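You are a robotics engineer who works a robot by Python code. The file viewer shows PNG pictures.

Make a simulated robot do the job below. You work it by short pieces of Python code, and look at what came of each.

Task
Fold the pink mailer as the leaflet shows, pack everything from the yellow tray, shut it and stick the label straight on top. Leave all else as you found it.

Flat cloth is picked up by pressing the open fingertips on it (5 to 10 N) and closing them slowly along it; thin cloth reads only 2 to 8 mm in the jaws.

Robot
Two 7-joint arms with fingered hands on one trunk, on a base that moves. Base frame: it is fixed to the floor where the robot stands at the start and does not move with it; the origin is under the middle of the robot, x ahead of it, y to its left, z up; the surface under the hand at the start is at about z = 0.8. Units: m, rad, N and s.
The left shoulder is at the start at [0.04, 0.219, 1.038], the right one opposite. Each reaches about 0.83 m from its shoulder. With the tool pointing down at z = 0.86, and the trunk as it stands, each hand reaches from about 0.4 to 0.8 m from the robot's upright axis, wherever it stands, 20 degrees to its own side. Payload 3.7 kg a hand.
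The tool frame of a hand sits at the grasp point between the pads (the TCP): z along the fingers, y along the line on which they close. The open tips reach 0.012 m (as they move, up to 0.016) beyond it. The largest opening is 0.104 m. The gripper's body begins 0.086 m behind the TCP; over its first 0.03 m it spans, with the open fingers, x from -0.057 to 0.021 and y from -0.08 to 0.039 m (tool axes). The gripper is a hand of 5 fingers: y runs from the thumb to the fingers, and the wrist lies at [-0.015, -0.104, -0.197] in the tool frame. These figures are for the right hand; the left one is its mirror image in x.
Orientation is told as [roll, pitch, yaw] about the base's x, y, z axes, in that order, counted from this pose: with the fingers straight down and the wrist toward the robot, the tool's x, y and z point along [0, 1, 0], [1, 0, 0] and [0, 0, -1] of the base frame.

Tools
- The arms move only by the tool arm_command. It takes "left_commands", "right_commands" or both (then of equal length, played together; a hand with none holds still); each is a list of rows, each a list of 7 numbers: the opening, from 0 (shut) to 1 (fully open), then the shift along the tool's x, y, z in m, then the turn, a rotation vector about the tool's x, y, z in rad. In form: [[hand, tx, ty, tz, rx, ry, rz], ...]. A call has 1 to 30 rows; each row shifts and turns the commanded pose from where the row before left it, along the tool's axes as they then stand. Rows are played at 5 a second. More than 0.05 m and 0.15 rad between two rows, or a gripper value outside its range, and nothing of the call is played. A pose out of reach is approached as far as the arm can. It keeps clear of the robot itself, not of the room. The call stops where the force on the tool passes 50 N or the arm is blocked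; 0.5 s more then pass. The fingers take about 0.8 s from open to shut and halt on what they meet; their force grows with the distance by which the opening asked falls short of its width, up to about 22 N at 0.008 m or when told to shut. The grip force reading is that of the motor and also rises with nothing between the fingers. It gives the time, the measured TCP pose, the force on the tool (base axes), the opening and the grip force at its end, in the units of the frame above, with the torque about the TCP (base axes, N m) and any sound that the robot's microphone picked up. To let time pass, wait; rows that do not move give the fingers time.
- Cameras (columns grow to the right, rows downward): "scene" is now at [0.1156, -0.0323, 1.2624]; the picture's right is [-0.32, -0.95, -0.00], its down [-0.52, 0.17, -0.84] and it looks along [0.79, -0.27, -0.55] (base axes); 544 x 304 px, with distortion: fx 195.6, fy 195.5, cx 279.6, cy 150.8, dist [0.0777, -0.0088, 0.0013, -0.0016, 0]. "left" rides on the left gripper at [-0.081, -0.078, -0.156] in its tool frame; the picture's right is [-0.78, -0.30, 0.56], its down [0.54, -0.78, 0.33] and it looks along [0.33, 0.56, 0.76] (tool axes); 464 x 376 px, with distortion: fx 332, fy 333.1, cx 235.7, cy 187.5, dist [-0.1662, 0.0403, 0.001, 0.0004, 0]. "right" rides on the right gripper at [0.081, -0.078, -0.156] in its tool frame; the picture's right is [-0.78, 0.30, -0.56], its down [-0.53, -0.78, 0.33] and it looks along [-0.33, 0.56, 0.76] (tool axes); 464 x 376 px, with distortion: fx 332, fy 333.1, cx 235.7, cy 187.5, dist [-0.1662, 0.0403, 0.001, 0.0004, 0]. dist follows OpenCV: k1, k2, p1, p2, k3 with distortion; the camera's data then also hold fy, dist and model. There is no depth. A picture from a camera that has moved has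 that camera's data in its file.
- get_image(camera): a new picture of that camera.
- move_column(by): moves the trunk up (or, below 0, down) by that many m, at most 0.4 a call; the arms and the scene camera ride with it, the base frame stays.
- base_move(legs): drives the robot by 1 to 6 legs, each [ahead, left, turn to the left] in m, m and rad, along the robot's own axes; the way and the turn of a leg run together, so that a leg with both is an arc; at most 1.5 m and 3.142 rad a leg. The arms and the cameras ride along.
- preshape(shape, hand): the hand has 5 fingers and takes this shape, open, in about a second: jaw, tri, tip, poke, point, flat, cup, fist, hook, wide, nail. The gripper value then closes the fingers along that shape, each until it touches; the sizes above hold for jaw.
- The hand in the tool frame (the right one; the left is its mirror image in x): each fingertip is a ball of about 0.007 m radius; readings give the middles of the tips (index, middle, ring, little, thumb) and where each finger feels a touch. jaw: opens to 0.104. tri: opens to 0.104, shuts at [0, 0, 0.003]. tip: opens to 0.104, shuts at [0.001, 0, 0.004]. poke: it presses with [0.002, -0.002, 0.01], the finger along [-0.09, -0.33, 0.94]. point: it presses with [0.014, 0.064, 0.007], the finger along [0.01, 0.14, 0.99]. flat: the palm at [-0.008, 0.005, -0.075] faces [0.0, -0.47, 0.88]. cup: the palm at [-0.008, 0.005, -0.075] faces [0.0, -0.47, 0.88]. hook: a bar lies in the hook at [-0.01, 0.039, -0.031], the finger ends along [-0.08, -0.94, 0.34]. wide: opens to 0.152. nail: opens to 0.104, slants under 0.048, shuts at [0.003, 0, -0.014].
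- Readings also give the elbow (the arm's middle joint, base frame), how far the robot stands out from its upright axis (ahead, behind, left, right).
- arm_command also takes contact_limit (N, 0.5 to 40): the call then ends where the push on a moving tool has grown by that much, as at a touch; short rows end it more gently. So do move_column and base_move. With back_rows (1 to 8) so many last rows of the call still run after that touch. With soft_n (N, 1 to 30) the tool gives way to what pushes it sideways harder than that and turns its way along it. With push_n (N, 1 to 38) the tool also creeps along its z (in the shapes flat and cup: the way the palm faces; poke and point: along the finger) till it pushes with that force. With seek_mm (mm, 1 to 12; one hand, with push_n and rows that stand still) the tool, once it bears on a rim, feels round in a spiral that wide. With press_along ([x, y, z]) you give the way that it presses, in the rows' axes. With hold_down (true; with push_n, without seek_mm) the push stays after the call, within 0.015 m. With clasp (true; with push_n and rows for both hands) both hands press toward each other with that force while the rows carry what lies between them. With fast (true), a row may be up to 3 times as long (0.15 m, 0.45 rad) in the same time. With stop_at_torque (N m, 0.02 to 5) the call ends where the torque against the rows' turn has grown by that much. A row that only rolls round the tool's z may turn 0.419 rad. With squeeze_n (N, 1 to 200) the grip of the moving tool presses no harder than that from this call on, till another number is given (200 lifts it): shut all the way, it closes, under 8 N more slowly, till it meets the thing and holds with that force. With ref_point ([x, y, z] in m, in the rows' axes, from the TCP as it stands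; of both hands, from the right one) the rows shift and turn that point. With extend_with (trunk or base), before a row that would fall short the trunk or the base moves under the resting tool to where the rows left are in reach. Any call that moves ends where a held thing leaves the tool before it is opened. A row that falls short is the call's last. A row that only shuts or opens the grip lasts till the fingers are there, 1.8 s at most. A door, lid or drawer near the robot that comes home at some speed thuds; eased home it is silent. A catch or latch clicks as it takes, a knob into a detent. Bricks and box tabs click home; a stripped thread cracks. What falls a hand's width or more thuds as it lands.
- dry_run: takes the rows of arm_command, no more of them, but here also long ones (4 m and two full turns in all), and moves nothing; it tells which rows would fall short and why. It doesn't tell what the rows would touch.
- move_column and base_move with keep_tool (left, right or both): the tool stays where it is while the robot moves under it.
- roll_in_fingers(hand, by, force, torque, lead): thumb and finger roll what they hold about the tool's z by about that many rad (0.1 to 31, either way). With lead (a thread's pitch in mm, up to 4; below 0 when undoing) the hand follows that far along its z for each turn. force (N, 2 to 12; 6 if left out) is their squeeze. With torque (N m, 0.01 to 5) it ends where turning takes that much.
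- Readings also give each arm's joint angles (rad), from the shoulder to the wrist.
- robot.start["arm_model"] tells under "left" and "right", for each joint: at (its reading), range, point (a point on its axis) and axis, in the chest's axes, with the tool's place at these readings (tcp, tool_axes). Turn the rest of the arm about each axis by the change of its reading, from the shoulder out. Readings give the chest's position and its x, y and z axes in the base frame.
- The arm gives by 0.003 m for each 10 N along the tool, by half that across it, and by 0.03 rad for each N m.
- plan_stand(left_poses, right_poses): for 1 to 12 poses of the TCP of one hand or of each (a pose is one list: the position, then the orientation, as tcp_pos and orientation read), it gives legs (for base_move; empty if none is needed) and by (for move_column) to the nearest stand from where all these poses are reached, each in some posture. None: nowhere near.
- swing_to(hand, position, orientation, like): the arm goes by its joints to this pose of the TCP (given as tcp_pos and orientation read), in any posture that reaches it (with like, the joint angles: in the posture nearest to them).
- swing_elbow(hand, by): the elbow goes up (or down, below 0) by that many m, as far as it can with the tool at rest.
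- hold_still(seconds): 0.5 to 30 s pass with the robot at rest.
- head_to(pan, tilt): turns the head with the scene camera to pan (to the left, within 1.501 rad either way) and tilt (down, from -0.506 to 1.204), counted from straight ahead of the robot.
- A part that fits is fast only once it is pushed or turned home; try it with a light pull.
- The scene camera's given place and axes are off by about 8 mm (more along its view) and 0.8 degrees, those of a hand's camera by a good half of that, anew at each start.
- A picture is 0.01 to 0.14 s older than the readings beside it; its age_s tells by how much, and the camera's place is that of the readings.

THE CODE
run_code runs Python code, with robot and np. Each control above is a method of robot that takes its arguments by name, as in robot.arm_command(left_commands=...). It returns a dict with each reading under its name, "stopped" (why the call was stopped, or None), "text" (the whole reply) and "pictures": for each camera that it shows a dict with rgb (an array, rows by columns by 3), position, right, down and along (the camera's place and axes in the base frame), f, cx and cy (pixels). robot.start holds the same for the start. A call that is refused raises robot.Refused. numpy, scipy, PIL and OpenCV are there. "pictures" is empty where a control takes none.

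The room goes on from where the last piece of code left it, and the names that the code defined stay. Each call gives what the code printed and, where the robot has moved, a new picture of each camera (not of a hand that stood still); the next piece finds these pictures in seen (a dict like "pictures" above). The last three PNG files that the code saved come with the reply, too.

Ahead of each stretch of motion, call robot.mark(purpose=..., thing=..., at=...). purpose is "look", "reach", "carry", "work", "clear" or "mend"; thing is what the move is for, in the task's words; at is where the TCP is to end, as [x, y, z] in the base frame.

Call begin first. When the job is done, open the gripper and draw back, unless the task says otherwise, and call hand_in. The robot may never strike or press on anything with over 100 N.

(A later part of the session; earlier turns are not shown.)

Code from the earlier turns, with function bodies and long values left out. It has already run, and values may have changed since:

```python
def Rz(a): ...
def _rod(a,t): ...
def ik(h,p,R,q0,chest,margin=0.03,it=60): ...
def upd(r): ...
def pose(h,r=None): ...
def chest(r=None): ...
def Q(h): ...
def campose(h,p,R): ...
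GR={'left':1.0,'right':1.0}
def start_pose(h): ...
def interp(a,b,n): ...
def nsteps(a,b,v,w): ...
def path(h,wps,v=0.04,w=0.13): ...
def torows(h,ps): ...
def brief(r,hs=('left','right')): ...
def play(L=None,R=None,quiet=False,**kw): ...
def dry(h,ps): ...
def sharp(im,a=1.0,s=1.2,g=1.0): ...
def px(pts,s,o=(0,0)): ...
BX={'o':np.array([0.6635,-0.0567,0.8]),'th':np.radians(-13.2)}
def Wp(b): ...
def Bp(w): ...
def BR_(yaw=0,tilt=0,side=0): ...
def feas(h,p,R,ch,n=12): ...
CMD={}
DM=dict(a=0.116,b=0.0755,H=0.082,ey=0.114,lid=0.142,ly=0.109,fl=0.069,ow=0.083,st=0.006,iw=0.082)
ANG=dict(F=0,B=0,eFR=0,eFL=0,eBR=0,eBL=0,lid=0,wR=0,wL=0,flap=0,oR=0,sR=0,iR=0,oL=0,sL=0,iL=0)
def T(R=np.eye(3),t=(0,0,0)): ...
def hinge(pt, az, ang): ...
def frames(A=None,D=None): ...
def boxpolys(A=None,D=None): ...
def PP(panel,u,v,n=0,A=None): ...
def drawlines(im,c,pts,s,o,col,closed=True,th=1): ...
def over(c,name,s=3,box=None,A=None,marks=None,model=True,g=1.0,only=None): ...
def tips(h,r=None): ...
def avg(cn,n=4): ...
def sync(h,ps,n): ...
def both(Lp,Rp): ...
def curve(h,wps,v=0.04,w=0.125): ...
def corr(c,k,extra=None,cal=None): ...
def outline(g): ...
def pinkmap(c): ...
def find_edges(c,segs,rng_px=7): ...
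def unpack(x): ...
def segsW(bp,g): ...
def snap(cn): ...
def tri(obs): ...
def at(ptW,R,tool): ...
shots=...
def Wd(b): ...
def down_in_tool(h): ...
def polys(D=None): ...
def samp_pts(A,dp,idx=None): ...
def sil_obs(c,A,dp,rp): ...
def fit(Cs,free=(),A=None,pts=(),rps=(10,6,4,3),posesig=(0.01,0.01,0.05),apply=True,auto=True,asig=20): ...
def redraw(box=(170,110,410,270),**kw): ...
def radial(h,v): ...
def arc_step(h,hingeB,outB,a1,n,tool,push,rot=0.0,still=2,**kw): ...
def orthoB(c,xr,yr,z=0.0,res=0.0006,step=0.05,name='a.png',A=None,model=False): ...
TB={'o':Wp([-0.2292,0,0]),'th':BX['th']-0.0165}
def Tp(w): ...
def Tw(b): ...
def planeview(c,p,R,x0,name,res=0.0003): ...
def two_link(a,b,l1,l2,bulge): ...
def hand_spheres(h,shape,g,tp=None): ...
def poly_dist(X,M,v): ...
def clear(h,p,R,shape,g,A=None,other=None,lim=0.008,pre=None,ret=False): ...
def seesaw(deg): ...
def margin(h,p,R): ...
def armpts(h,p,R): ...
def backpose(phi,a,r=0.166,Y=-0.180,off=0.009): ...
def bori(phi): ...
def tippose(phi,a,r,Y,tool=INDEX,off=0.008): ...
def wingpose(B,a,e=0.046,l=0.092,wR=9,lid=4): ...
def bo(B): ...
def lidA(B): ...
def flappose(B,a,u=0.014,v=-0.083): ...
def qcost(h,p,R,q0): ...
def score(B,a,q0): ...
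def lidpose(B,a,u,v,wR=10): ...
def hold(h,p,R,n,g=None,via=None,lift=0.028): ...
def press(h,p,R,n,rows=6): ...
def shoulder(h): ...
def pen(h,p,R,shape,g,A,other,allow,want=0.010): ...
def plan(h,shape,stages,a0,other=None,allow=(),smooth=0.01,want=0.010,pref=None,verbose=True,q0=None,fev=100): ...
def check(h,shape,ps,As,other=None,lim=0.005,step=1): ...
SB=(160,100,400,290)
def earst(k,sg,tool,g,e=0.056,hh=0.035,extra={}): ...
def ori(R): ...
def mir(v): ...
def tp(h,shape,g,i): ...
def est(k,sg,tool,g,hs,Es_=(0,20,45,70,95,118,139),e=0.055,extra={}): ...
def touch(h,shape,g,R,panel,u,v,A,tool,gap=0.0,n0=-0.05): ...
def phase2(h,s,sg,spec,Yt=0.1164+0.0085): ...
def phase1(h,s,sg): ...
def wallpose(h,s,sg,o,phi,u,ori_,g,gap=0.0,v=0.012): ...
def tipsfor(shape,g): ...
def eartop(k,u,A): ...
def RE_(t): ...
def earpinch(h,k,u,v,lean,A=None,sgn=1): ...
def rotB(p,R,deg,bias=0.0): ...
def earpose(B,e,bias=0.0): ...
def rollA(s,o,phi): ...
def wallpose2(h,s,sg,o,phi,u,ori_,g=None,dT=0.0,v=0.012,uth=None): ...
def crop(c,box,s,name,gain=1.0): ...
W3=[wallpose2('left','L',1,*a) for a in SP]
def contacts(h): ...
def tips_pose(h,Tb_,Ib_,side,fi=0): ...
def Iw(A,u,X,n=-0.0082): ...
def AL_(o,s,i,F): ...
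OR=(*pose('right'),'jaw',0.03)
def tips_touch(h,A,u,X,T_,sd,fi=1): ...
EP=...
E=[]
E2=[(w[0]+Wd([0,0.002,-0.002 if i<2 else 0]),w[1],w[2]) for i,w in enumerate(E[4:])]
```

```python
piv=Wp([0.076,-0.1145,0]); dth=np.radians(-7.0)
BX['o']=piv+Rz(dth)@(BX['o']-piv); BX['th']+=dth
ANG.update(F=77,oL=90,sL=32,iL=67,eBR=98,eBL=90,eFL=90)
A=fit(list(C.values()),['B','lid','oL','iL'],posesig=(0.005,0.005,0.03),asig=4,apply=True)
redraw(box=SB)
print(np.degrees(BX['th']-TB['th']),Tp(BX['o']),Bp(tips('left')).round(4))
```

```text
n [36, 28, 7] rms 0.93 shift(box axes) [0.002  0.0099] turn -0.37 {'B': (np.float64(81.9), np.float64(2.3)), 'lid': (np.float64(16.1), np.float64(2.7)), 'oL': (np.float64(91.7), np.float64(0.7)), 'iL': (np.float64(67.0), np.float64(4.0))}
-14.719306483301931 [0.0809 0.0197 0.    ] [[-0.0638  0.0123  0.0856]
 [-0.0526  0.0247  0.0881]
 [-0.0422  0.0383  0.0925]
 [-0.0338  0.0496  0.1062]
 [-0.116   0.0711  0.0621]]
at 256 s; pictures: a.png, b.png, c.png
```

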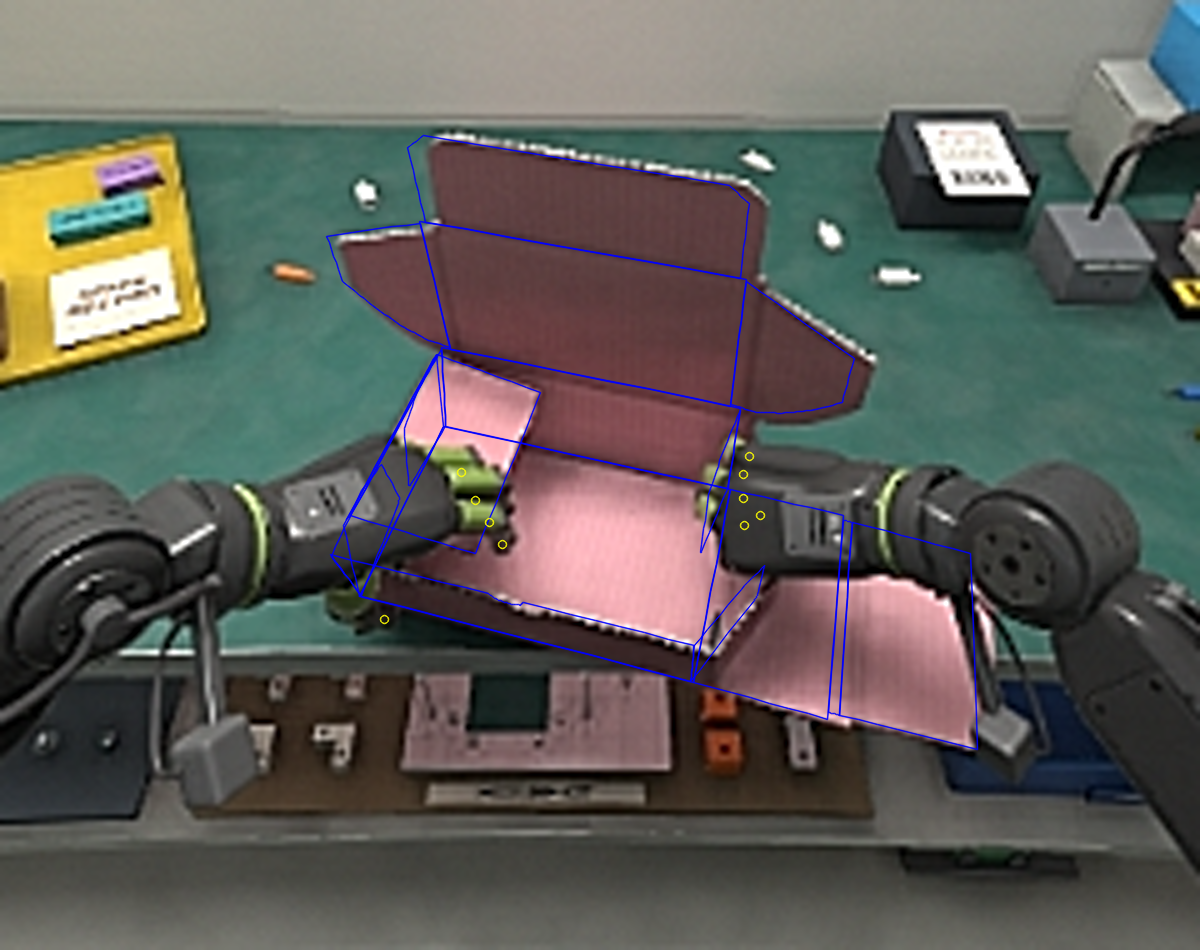

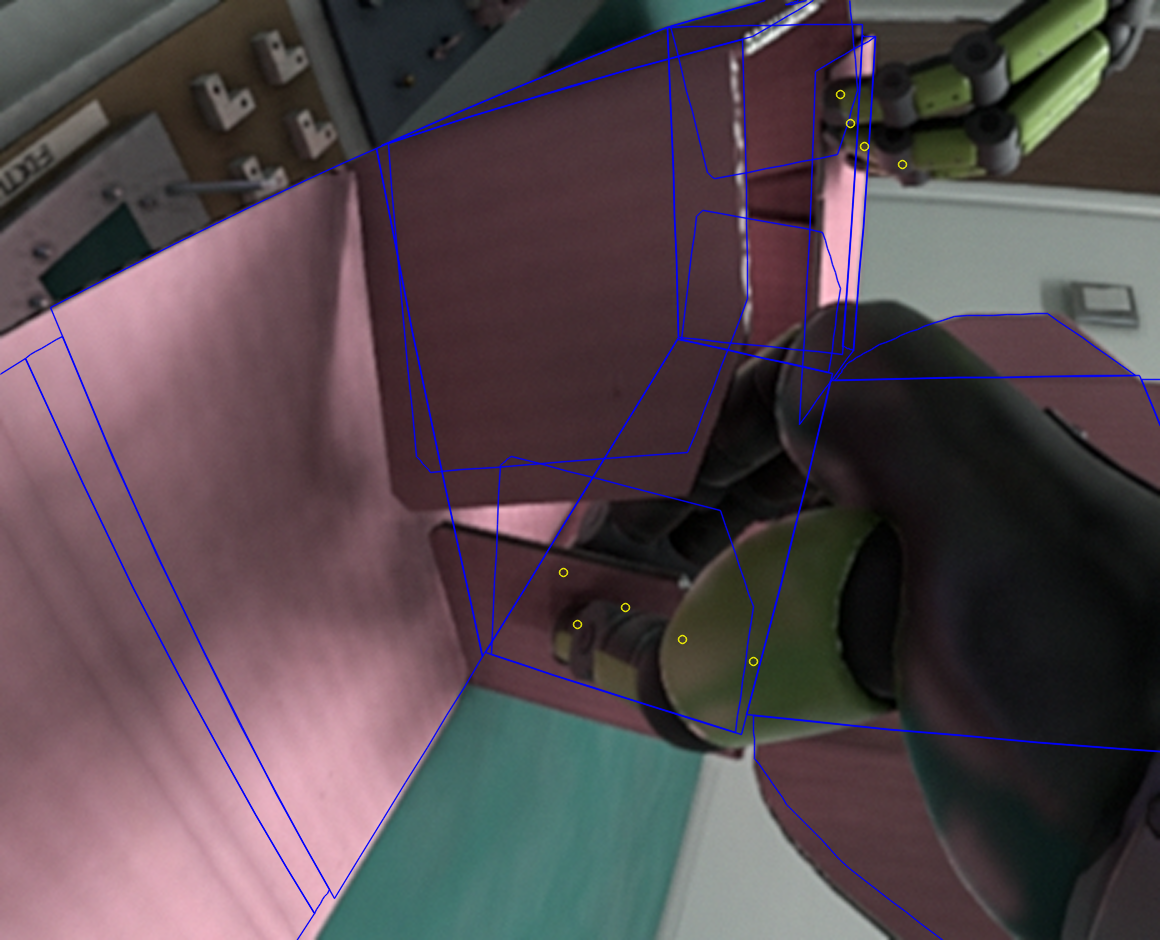

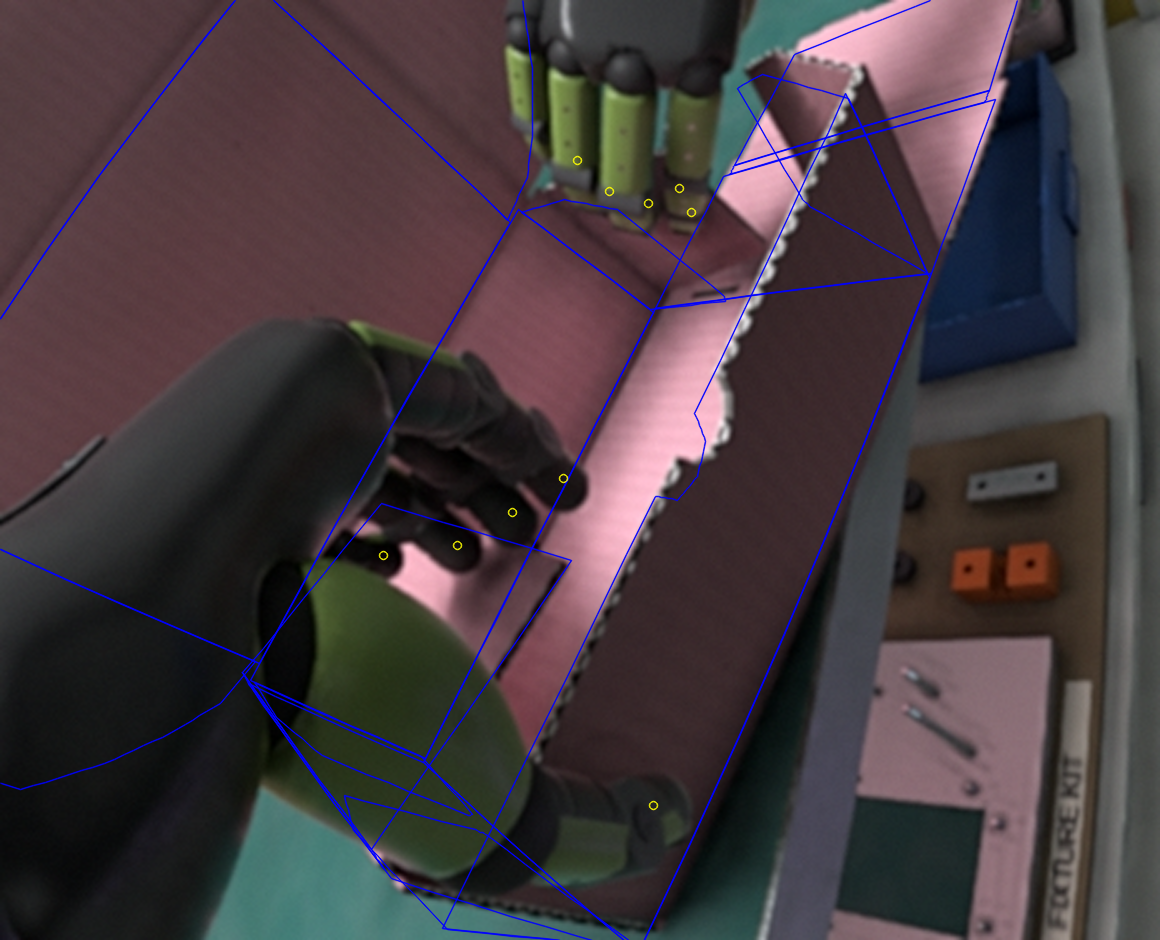

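```python
BX['o']=BX['o']-Wd([0.002,0.0099,0]); ANG.update(B=86.6,lid=9,oL=88)
a_,b_=DM['a'],DM['b']
pts=[(C['right'],'base',(b_,-a_),np.array([468,680])/2.5),(C['right'],'base',(-b_,-a_),np.array([350,174])/2.5),
     (C['left'],'base',(b_,-a_),np.array([662,293])/2.5),(C['left'],'base',(-b_,-a_),np.array([942,243])/2.5),
     (C['left'],'F',(DM['H'],0.1145),np.array([858,68])/2.5),(C['left'],'F',(DM['H'],0.011),np.array([724,380])/2.5),(C['left'],'F',(DM['H'],-0.011),np.array([678,462])/2.5),
     (C['left'],'iL',(0.082,0.0685),np.array([565,563])/2.5),(C['left'],'oL',(0.0,0.0759),np.array([662,926])/2.5),(C['left'],'oL',(0.0845,0.0759),np.array([398,885])/2.5),
     (C['scene'],'iL',(0.082,-0.0685),np.array([540,393])/5+[160,100])]
A=fit(list(C.values()),['F','oL','iL'],pts=pts,posesig=(0.005,0.005,0.03),asig=5,auto=False)
redraw(box=SB)
print(np.degrees(BX['th']-TB['th']),Tp(BX['o']),Bp(tips('left')).round(4),Bp(PP('iL',0.082,0,0)))
```

```text
n [] rms 2.69 shift(box axes) [0.001 0.001] turn 0.62 {'F': (np.float64(76.2), np.float64(0.6)), 'oL': (np.float64(84.7), np.float64(0.4)), 'iL': (np.float64(73.0), np.float64(0.7))}
-14.102083589521074 [0.0776 0.0113 0.    ] [[-0.0626  0.0219  0.0856]
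 [-0.0512  0.0342  0.0881]
 [-0.0407  0.0476  0.0925]
 [-0.0321  0.0589  0.1062]
 [-0.1141  0.0812  0.0621]] [-0.      0.0404  0.0771]
at 256 s; pictures: a.png, b.png, c.png
```

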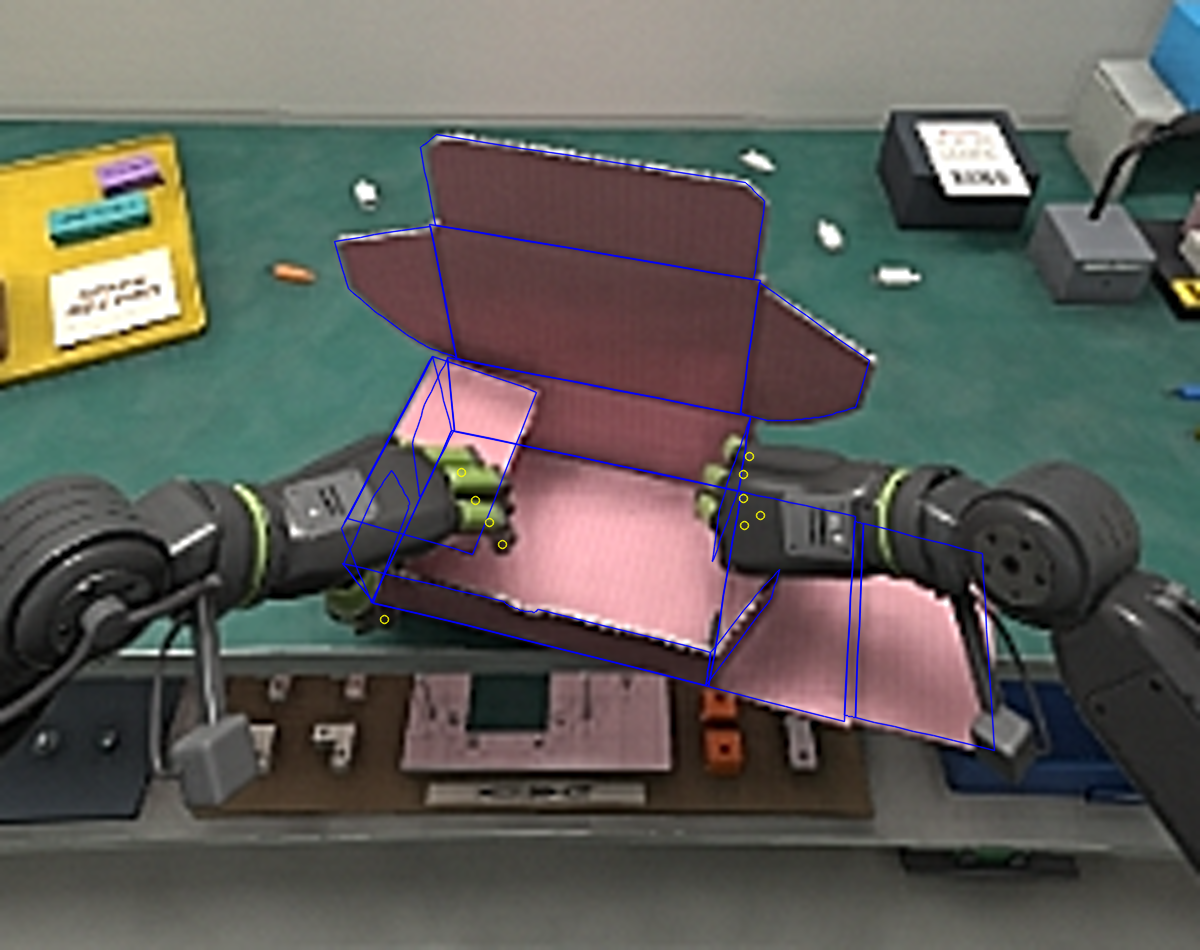

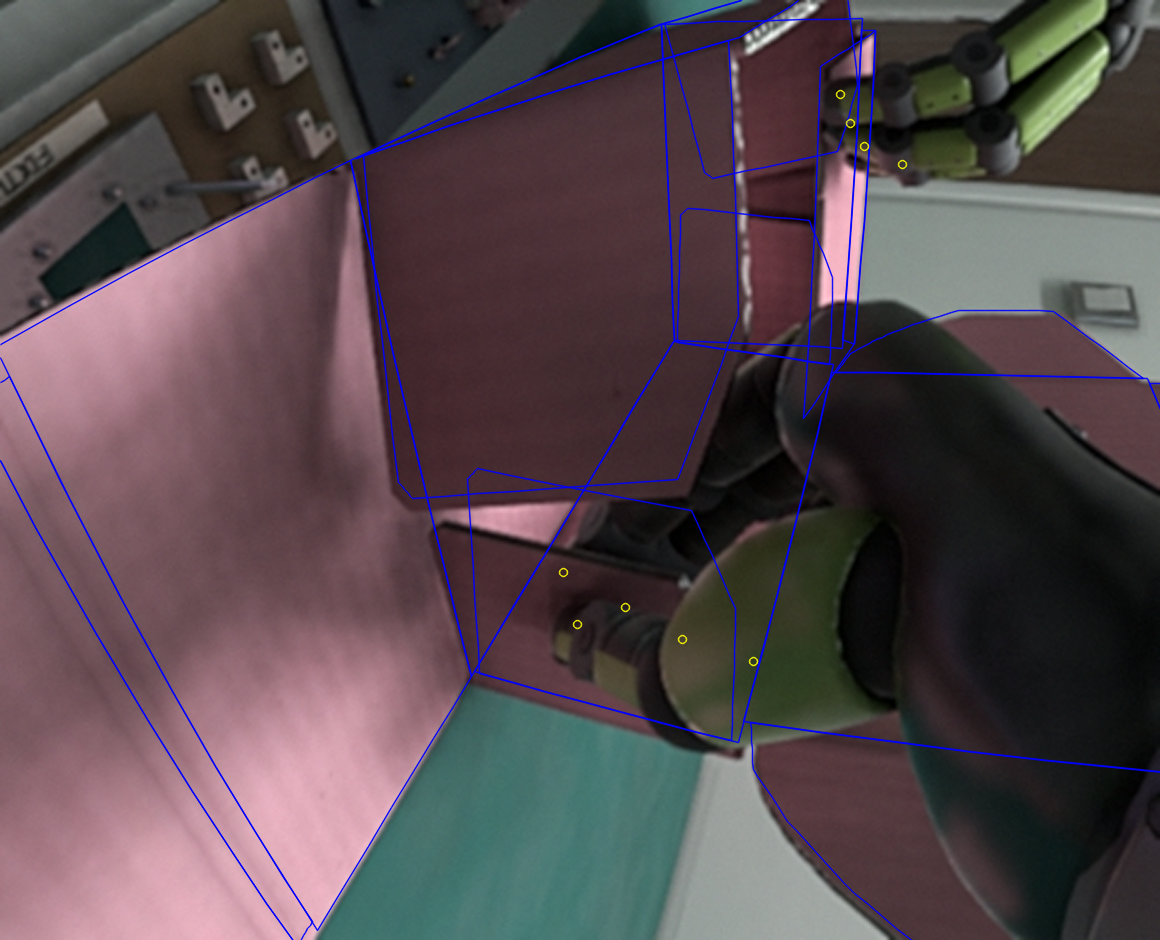

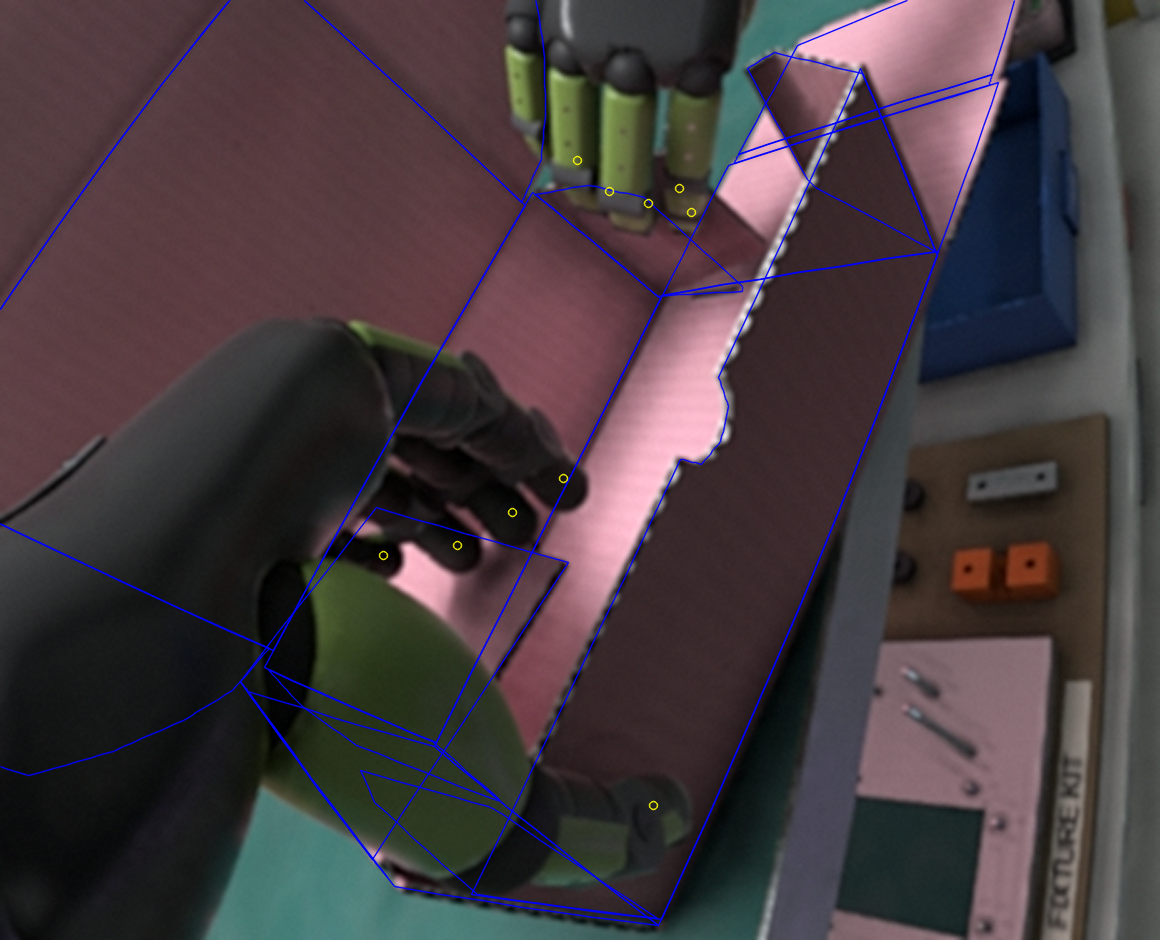

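```python
ANG['eBR']=92; OR=(*pose('right'),'jaw',0.03)
EP=[(AL_(86,32,69,76),.073,-.047,(-0.113,0.100,0.064),6),
    (AL_(86,32,69,76),.064,-.036,(-0.107,0.131,0.064),5),
    (AL_(87,33,70,76),.062,-.016,(-0.068,0.138,0.062),5),
    (AL_(88,34,70,76),.061,0.003,(-0.016,0.1305,0.056),5)]
E=[]
for A,u,X,T_,sd in EP:
    w=tips_touch('left',A,u,X,T_,sd); E.append(w)
    print(Bp(w[0]).round(3),ori(w[1]).round(),'g %.2f'%w[2],margin('left',w[0],w[1]),clear('left',w[0],w[1],'jaw',w[2],A=A,other=OR,lim=0.007))
print(Bp(pose('left')[0]),ori(pose('left')[1]))
ps=curve('left',E,v=0.014,w=0.11); d=robot.dry_run(left_commands=torows('left',ps)); print(d['text'][:100])
robot.mark(purpose='work',thing='left inner wall of the pink mailer',at=E[-1][0].tolist())
r=play(L=ps); print(contacts('left'))
shots(A=EP[-1][0])
```

```text
[-0.085  0.069  0.08 ] [-47.  17.   6.] g 0.71 0.47 middle3/iL- -0, index3/iL- 1, ring3/iL- 4
[-0.076  0.09   0.08 ] [-53.  15.   5.] g 0.88 0.59 middle3/iL- -0, index3/iL- 0, ring3/iL- 4
[-0.047  0.094  0.078] [-64.  15.   5.] g 0.82 0.83 middle3/iL- -0, index3/iL- 1, ring3/iL- 4
[-0.012  0.093  0.074] [-84.  22.   5.] g 0.65 0.77 index3/iL- -0, middle3/iL- -0, thumb3/oL- 4, ring3/iL- 5
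[-0.0867  0.0542  0.0775] [-45.0697  17.9909   6.8182]
every row is in reach
left fingertips at the last pose, as now bent (base frame): [[0.529, 0.036, 0.
  off left [-0.0008  0.0005  0.003 ] 0.009
t 257.9 stopped: None
  left [0.5481 0.0712 0.8787] [ 0.087 -0.386 -1.952] F [0.5, 3.0, 4.2] T [-0.02, 0.06, 0.02] w 0.049 ff 4.0
  > left_touch: [[-0.0068, 0.0313, 0.0091], [0.0073, 0.0335, 0.0122], -, -, [-0.004, -0.0234, 0.0055]]
  > right_touch: [[0.0046, 0.0043, 0.0036], [-0.0089, -0.0008, 0.0015], [-0.0254, -0.004, -0.0027], -, [-0.0021, -0.0007, 0.0042]]
  > left joints allow a turn about the tool's z of: [6.283, -1.047]
[[-0.016, 0.0597, 0.0796], [-0.0014, 0.0584, 0.0787], None, None, [-0.0186, 0.1118, 0.0626]]
at 259 s; pictures: scene, left, a.png, b.png, c.png
```

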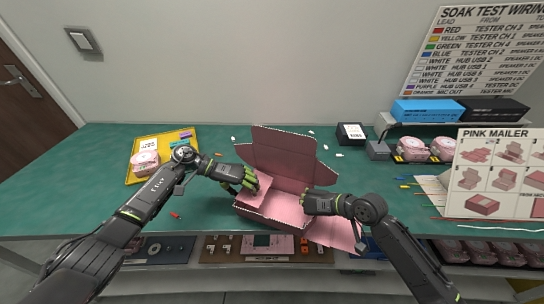

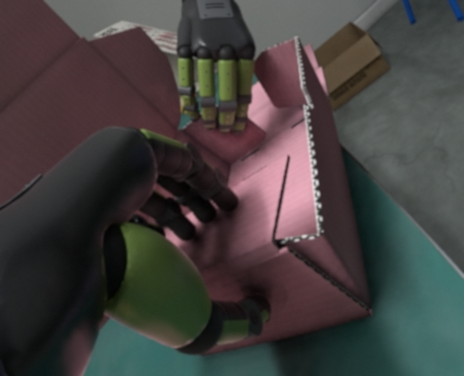

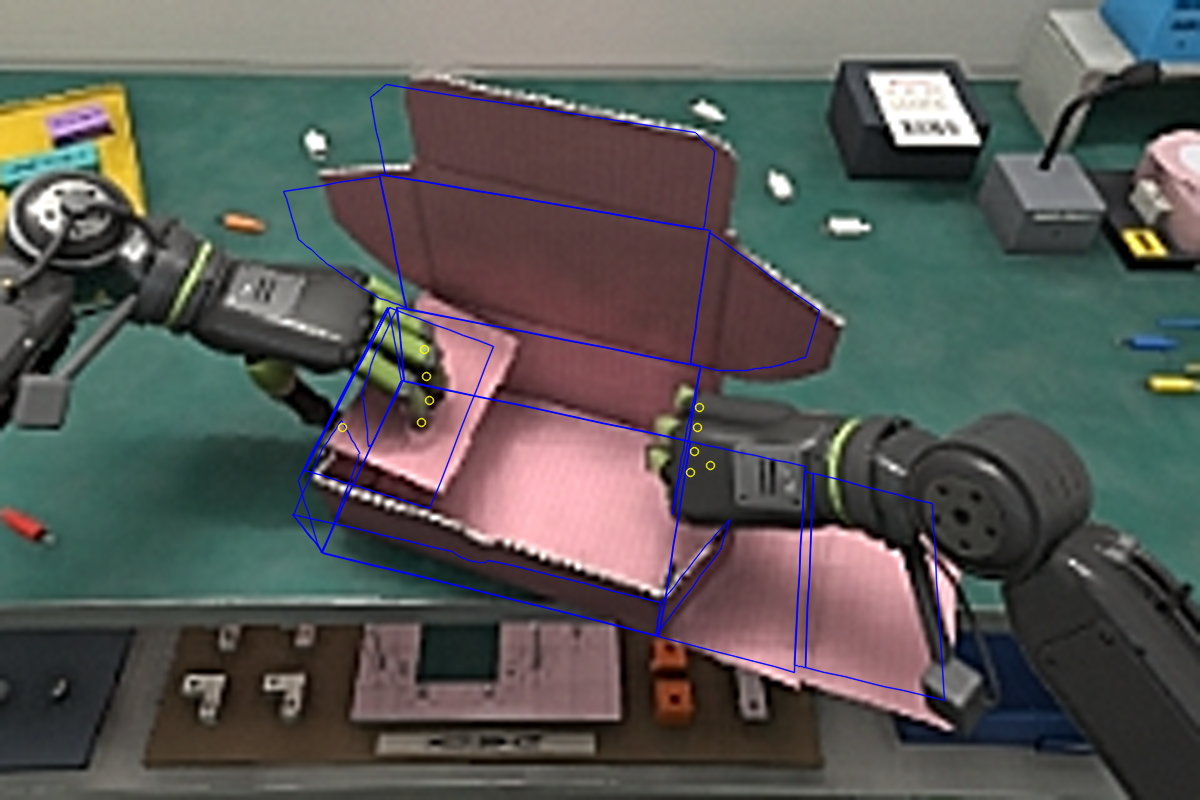

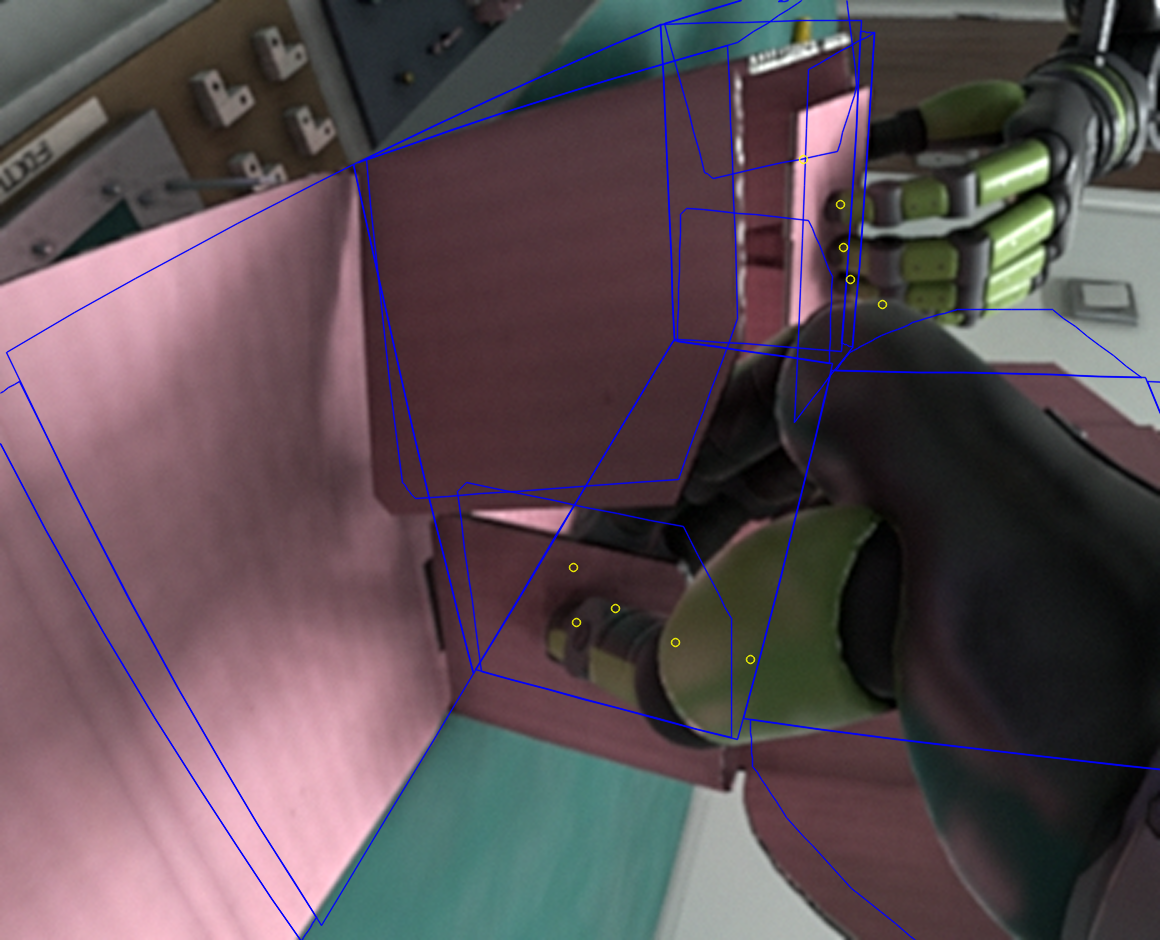

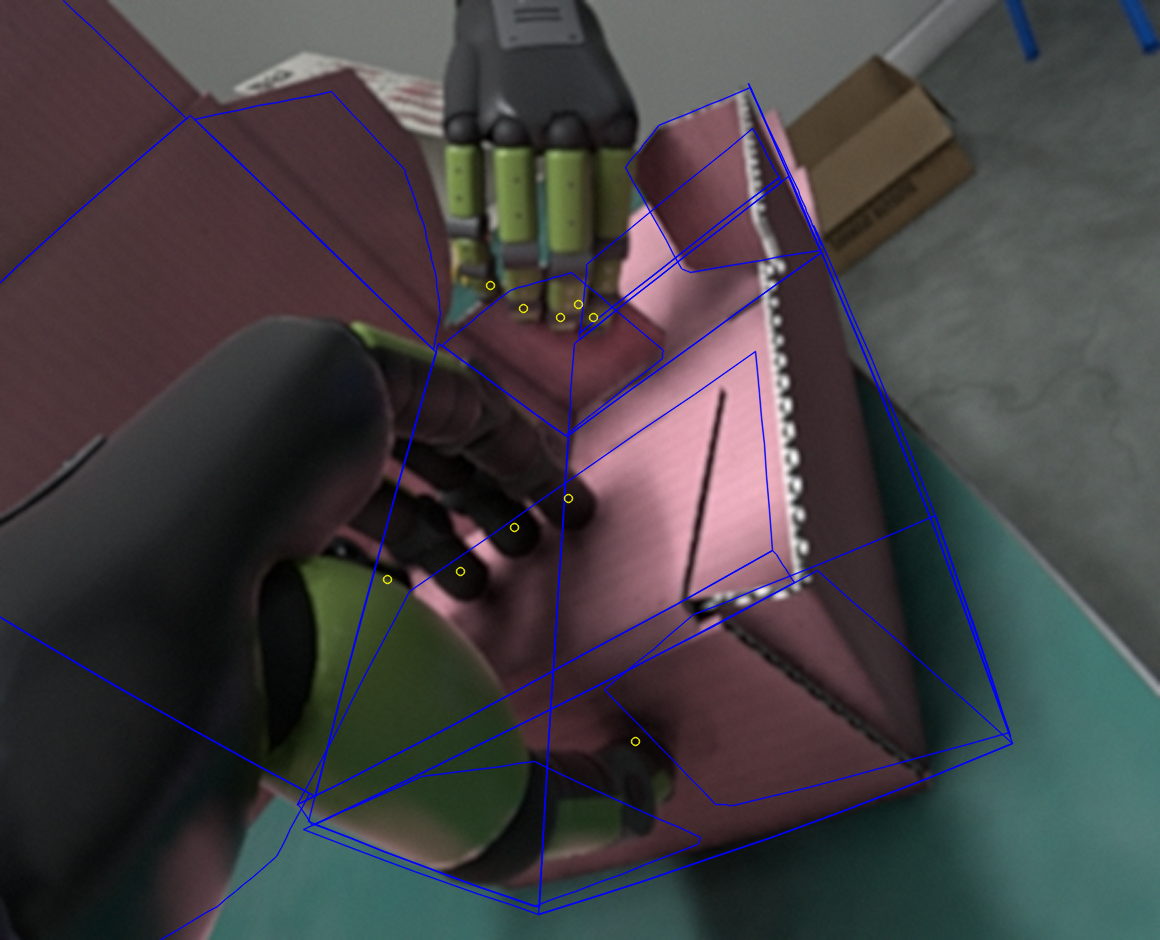

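```python
piv=Wp([0.0,-0.1145,0]); dth=np.radians(-6.0)
BX['o']=piv+Rz(dth)@(BX['o']-piv); BX['th']+=dth
ANG.update(F=77,oL=88,sL=34,iL=72,eBR=105)
pts=[(C['right'],'base',(b_,-a_),np.array([452,707])/2.5),(C['right'],'base',(-b_,-a_),np.array([352,172])/2.5),
     (C['left'],'base',(b_,-a_),np.array([572,425])/2.5),
     (C['left'],'F',(DM['H'],0.1145),np.array([742,93])/2.5),(C['left'],'F',(DM['H'],-0.1145),np.array([803,582])/2.5),
     (C['left'],'iL',(0.082,0.0685),np.array([724,388])/2.5),(C['left'],'iL',(0.0,0.0715),np.array([688,602])/2.5),(C['left'],'oL',(0.0,0.0759),np.array([928,777])/2.5),(C['left'],'oL',(0.0845,0.0759),np.array([724,617])/2.5),
     (C['scene'],'iL',(0.082,-0.0685),np.array([517,340])/5+[160,110]),(C['scene'],'iL',(0.082,0.0685),np.array([440,495])/5+[160,110]),
     (C['scene'],'lid',(DM['lid'],0.107),np.array([412,170])/5+[160,110]),(C['scene'],'lid',(DM['lid'],-0.107),np.array([735,235])/5+[160,110])]
print(SB)
A=fit(list(C.values()),['F','oL','iL','B'],pts=pts,posesig=(0.01,0.01,0.05),asig=5,auto=False)
redraw(box=SB)
print(np.degrees(BX['th']-TB['th']),Tp(BX['o']),Bp(tips('left')).round(4),contacts('left'),Bp(PP('iL',0.082,0,0)),ori(pose('left')[1]))
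```

```text
(160, 100, 400, 290)
n [] rms 10.06 shift(box axes) [-0.0017 -0.0038] turn 1.90 {'F': (np.float64(80.3), np.float64(0.3)), 'oL': (np.float64(88.2), np.float64(0.5)), 'iL': (np.float64(72.6), np.float64(0.6)), 'B': (np.float64(89.7), np.float64(0.4))}
-18.201904419594545 [0.0862 0.0048 0.    ] [[-0.0302  0.0617  0.0847]
 [-0.0131  0.0632  0.0869]
 [ 0.0024  0.0721  0.0902]
 [ 0.014   0.0776  0.1035]
 [-0.0361  0.1198  0.0631]] [[-0.0304, 0.0619, 0.0796], [-0.0158, 0.0616, 0.0787], None, None, [-0.0368, 0.1137, 0.0626]] [-0.      0.0363  0.07  ] [-80.2175  22.1162   4.9847]
at 259 s; pictures: a.png, b.png, c.png
```

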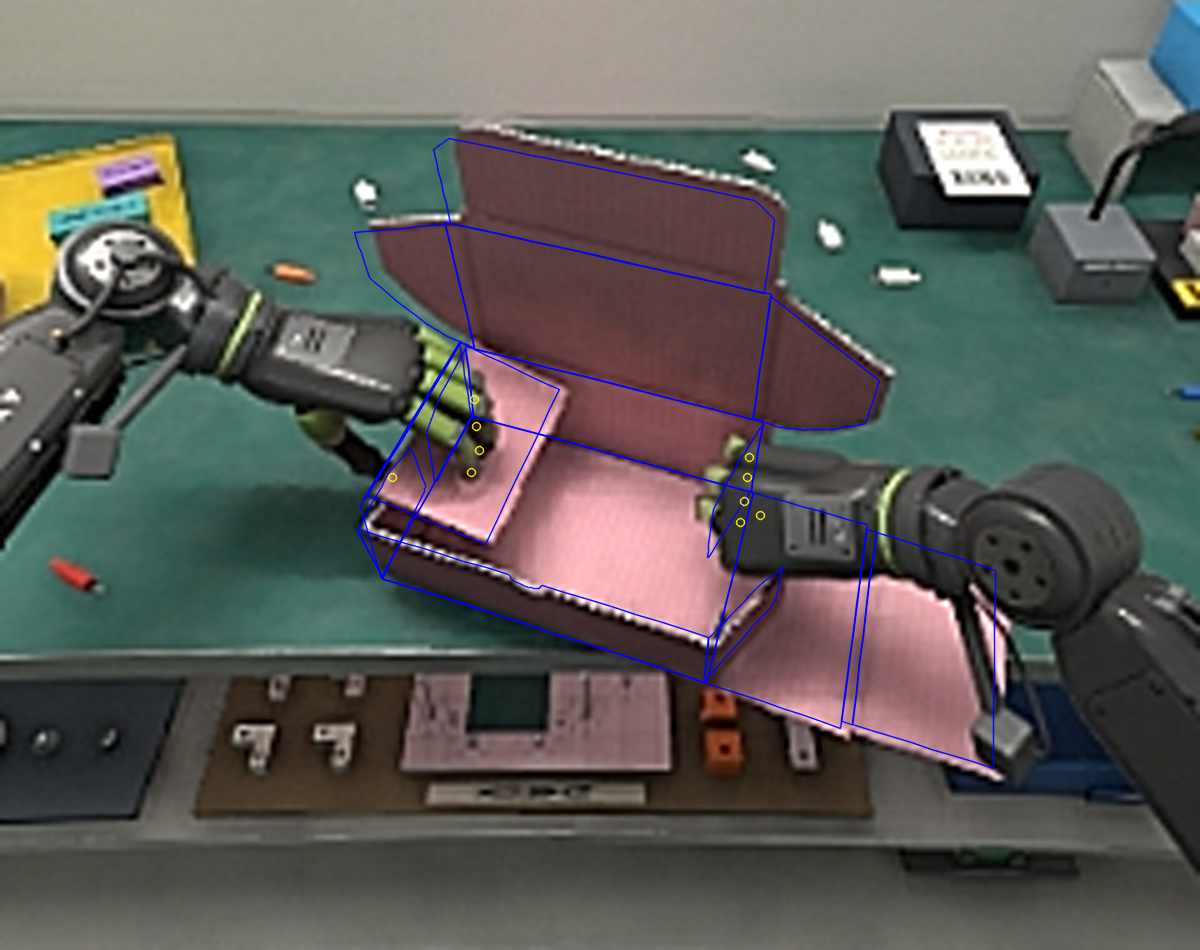

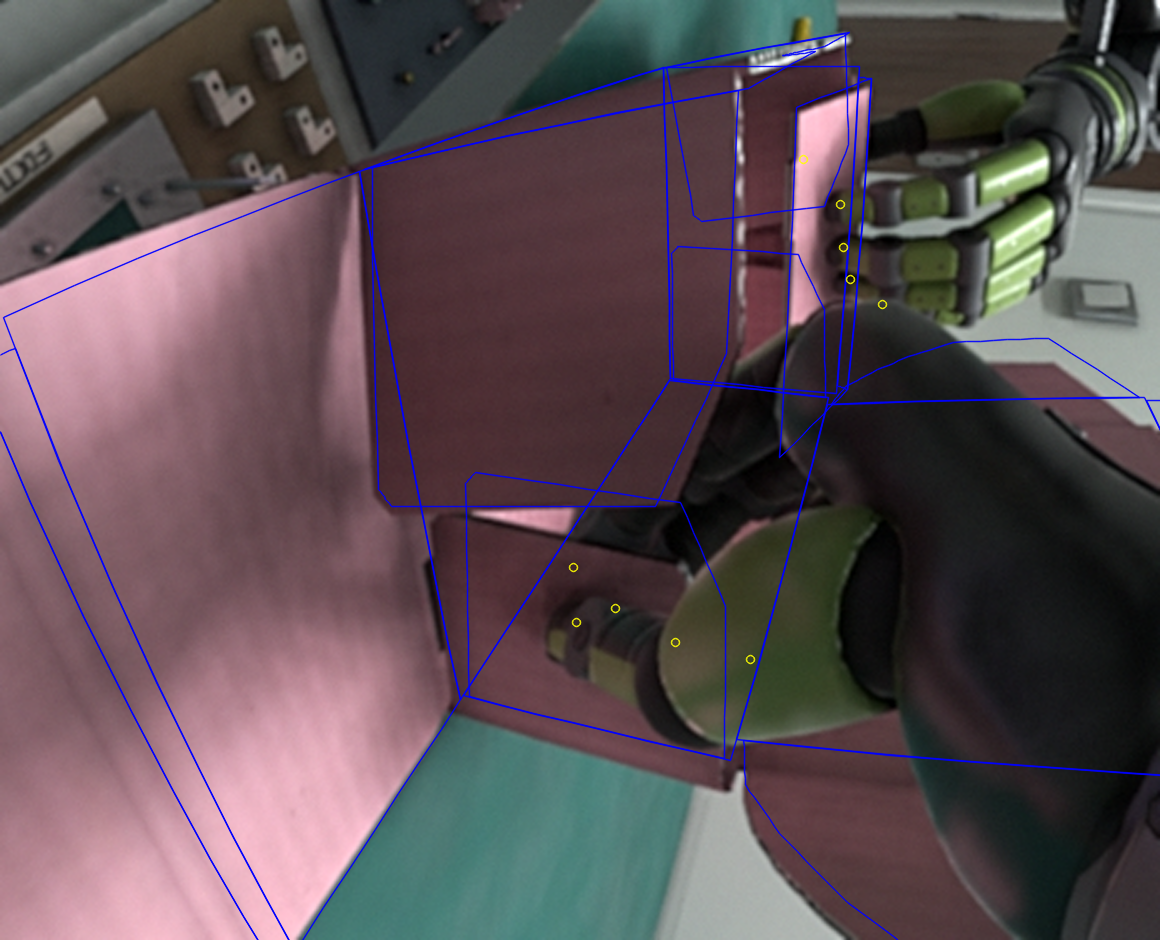

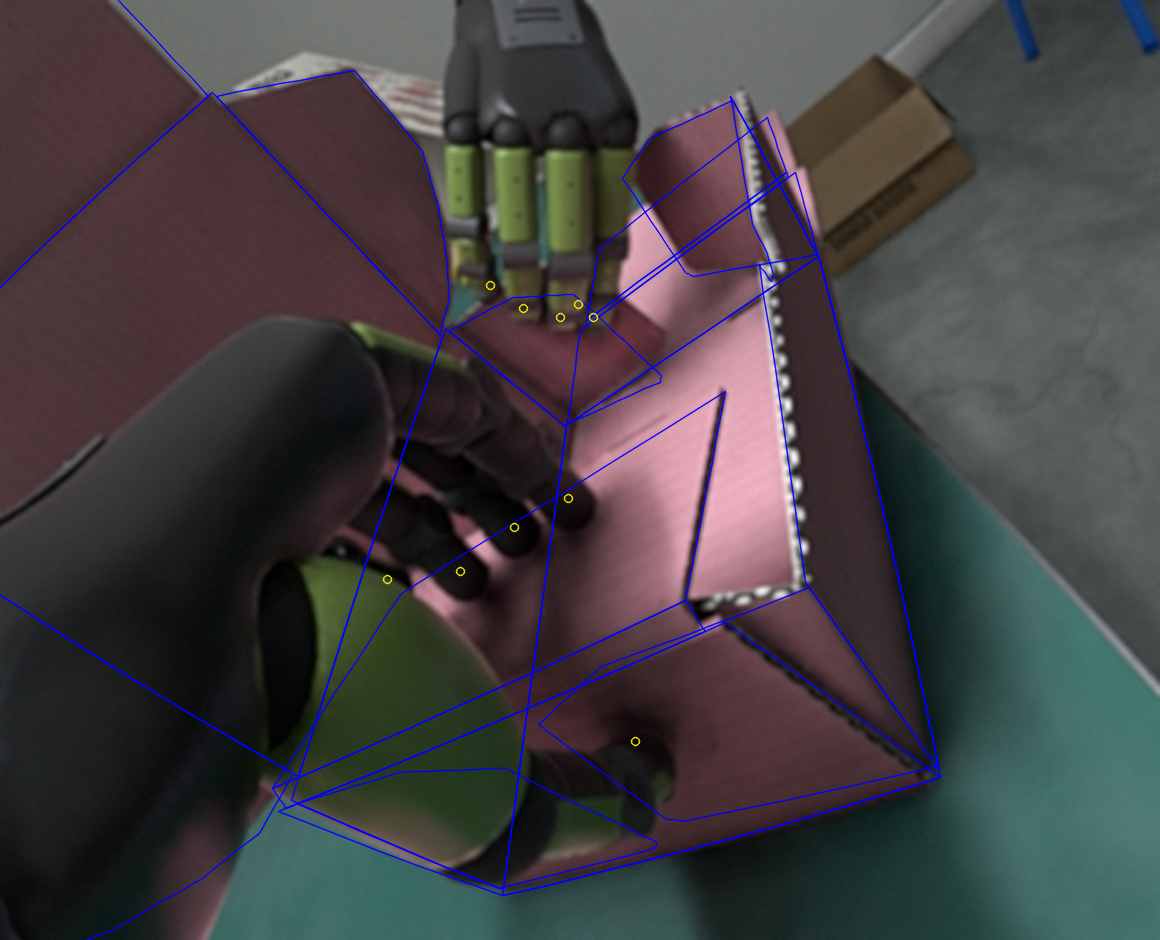

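```python
pts=[(c,k,uv,(p+[10,0] if c is C['scene'] else p)) for c,k,uv,p in pts]
ANG.update(B=85,F=78)
A=fit(list(C.values()),['F','oL','iL','B'],pts=pts,posesig=(0.01,0.01,0.05),asig=5,auto=False)
redraw(box=SB)
print(np.degrees(BX['th']-TB['th']),Tp(BX['o']),Bp(tips('left')).round(4),contacts('left'),Bp(PP('iL',0.082,0,0)),ori(pose('left')[1]),Bp(pose('right')[0]))
```

```text
n [] rms 3.49 shift(box axes) [ 0.0003 -0.0024] turn -1.02 {'F': (np.float64(78.9), np.float64(0.4)), 'oL': (np.float64(88.8), np.float64(0.5)), 'iL': (np.float64(72.7), np.float64(0.6)), 'B': (np.float64(87.4), np.float64(0.4))}
-19.219244227837372 [0.0857 0.0024 0.    ] [[-0.0316  0.0636  0.0847]
 [-0.0145  0.0654  0.0869]
 [ 0.0008  0.0746  0.0902]
 [ 0.0123  0.0803  0.1035]
 [-0.0386  0.1216  0.0631]] [[-0.0318, 0.0638, 0.0796], [-0.0172, 0.0637, 0.0787], None, None, [-0.0391, 0.1154, 0.0626]] [-0.      0.0356  0.0691] [-79.2002  22.1162   4.9847] [ 0.0238 -0.1186  0.0468]
at 259 s; pictures: a.png, b.png, c.png
```

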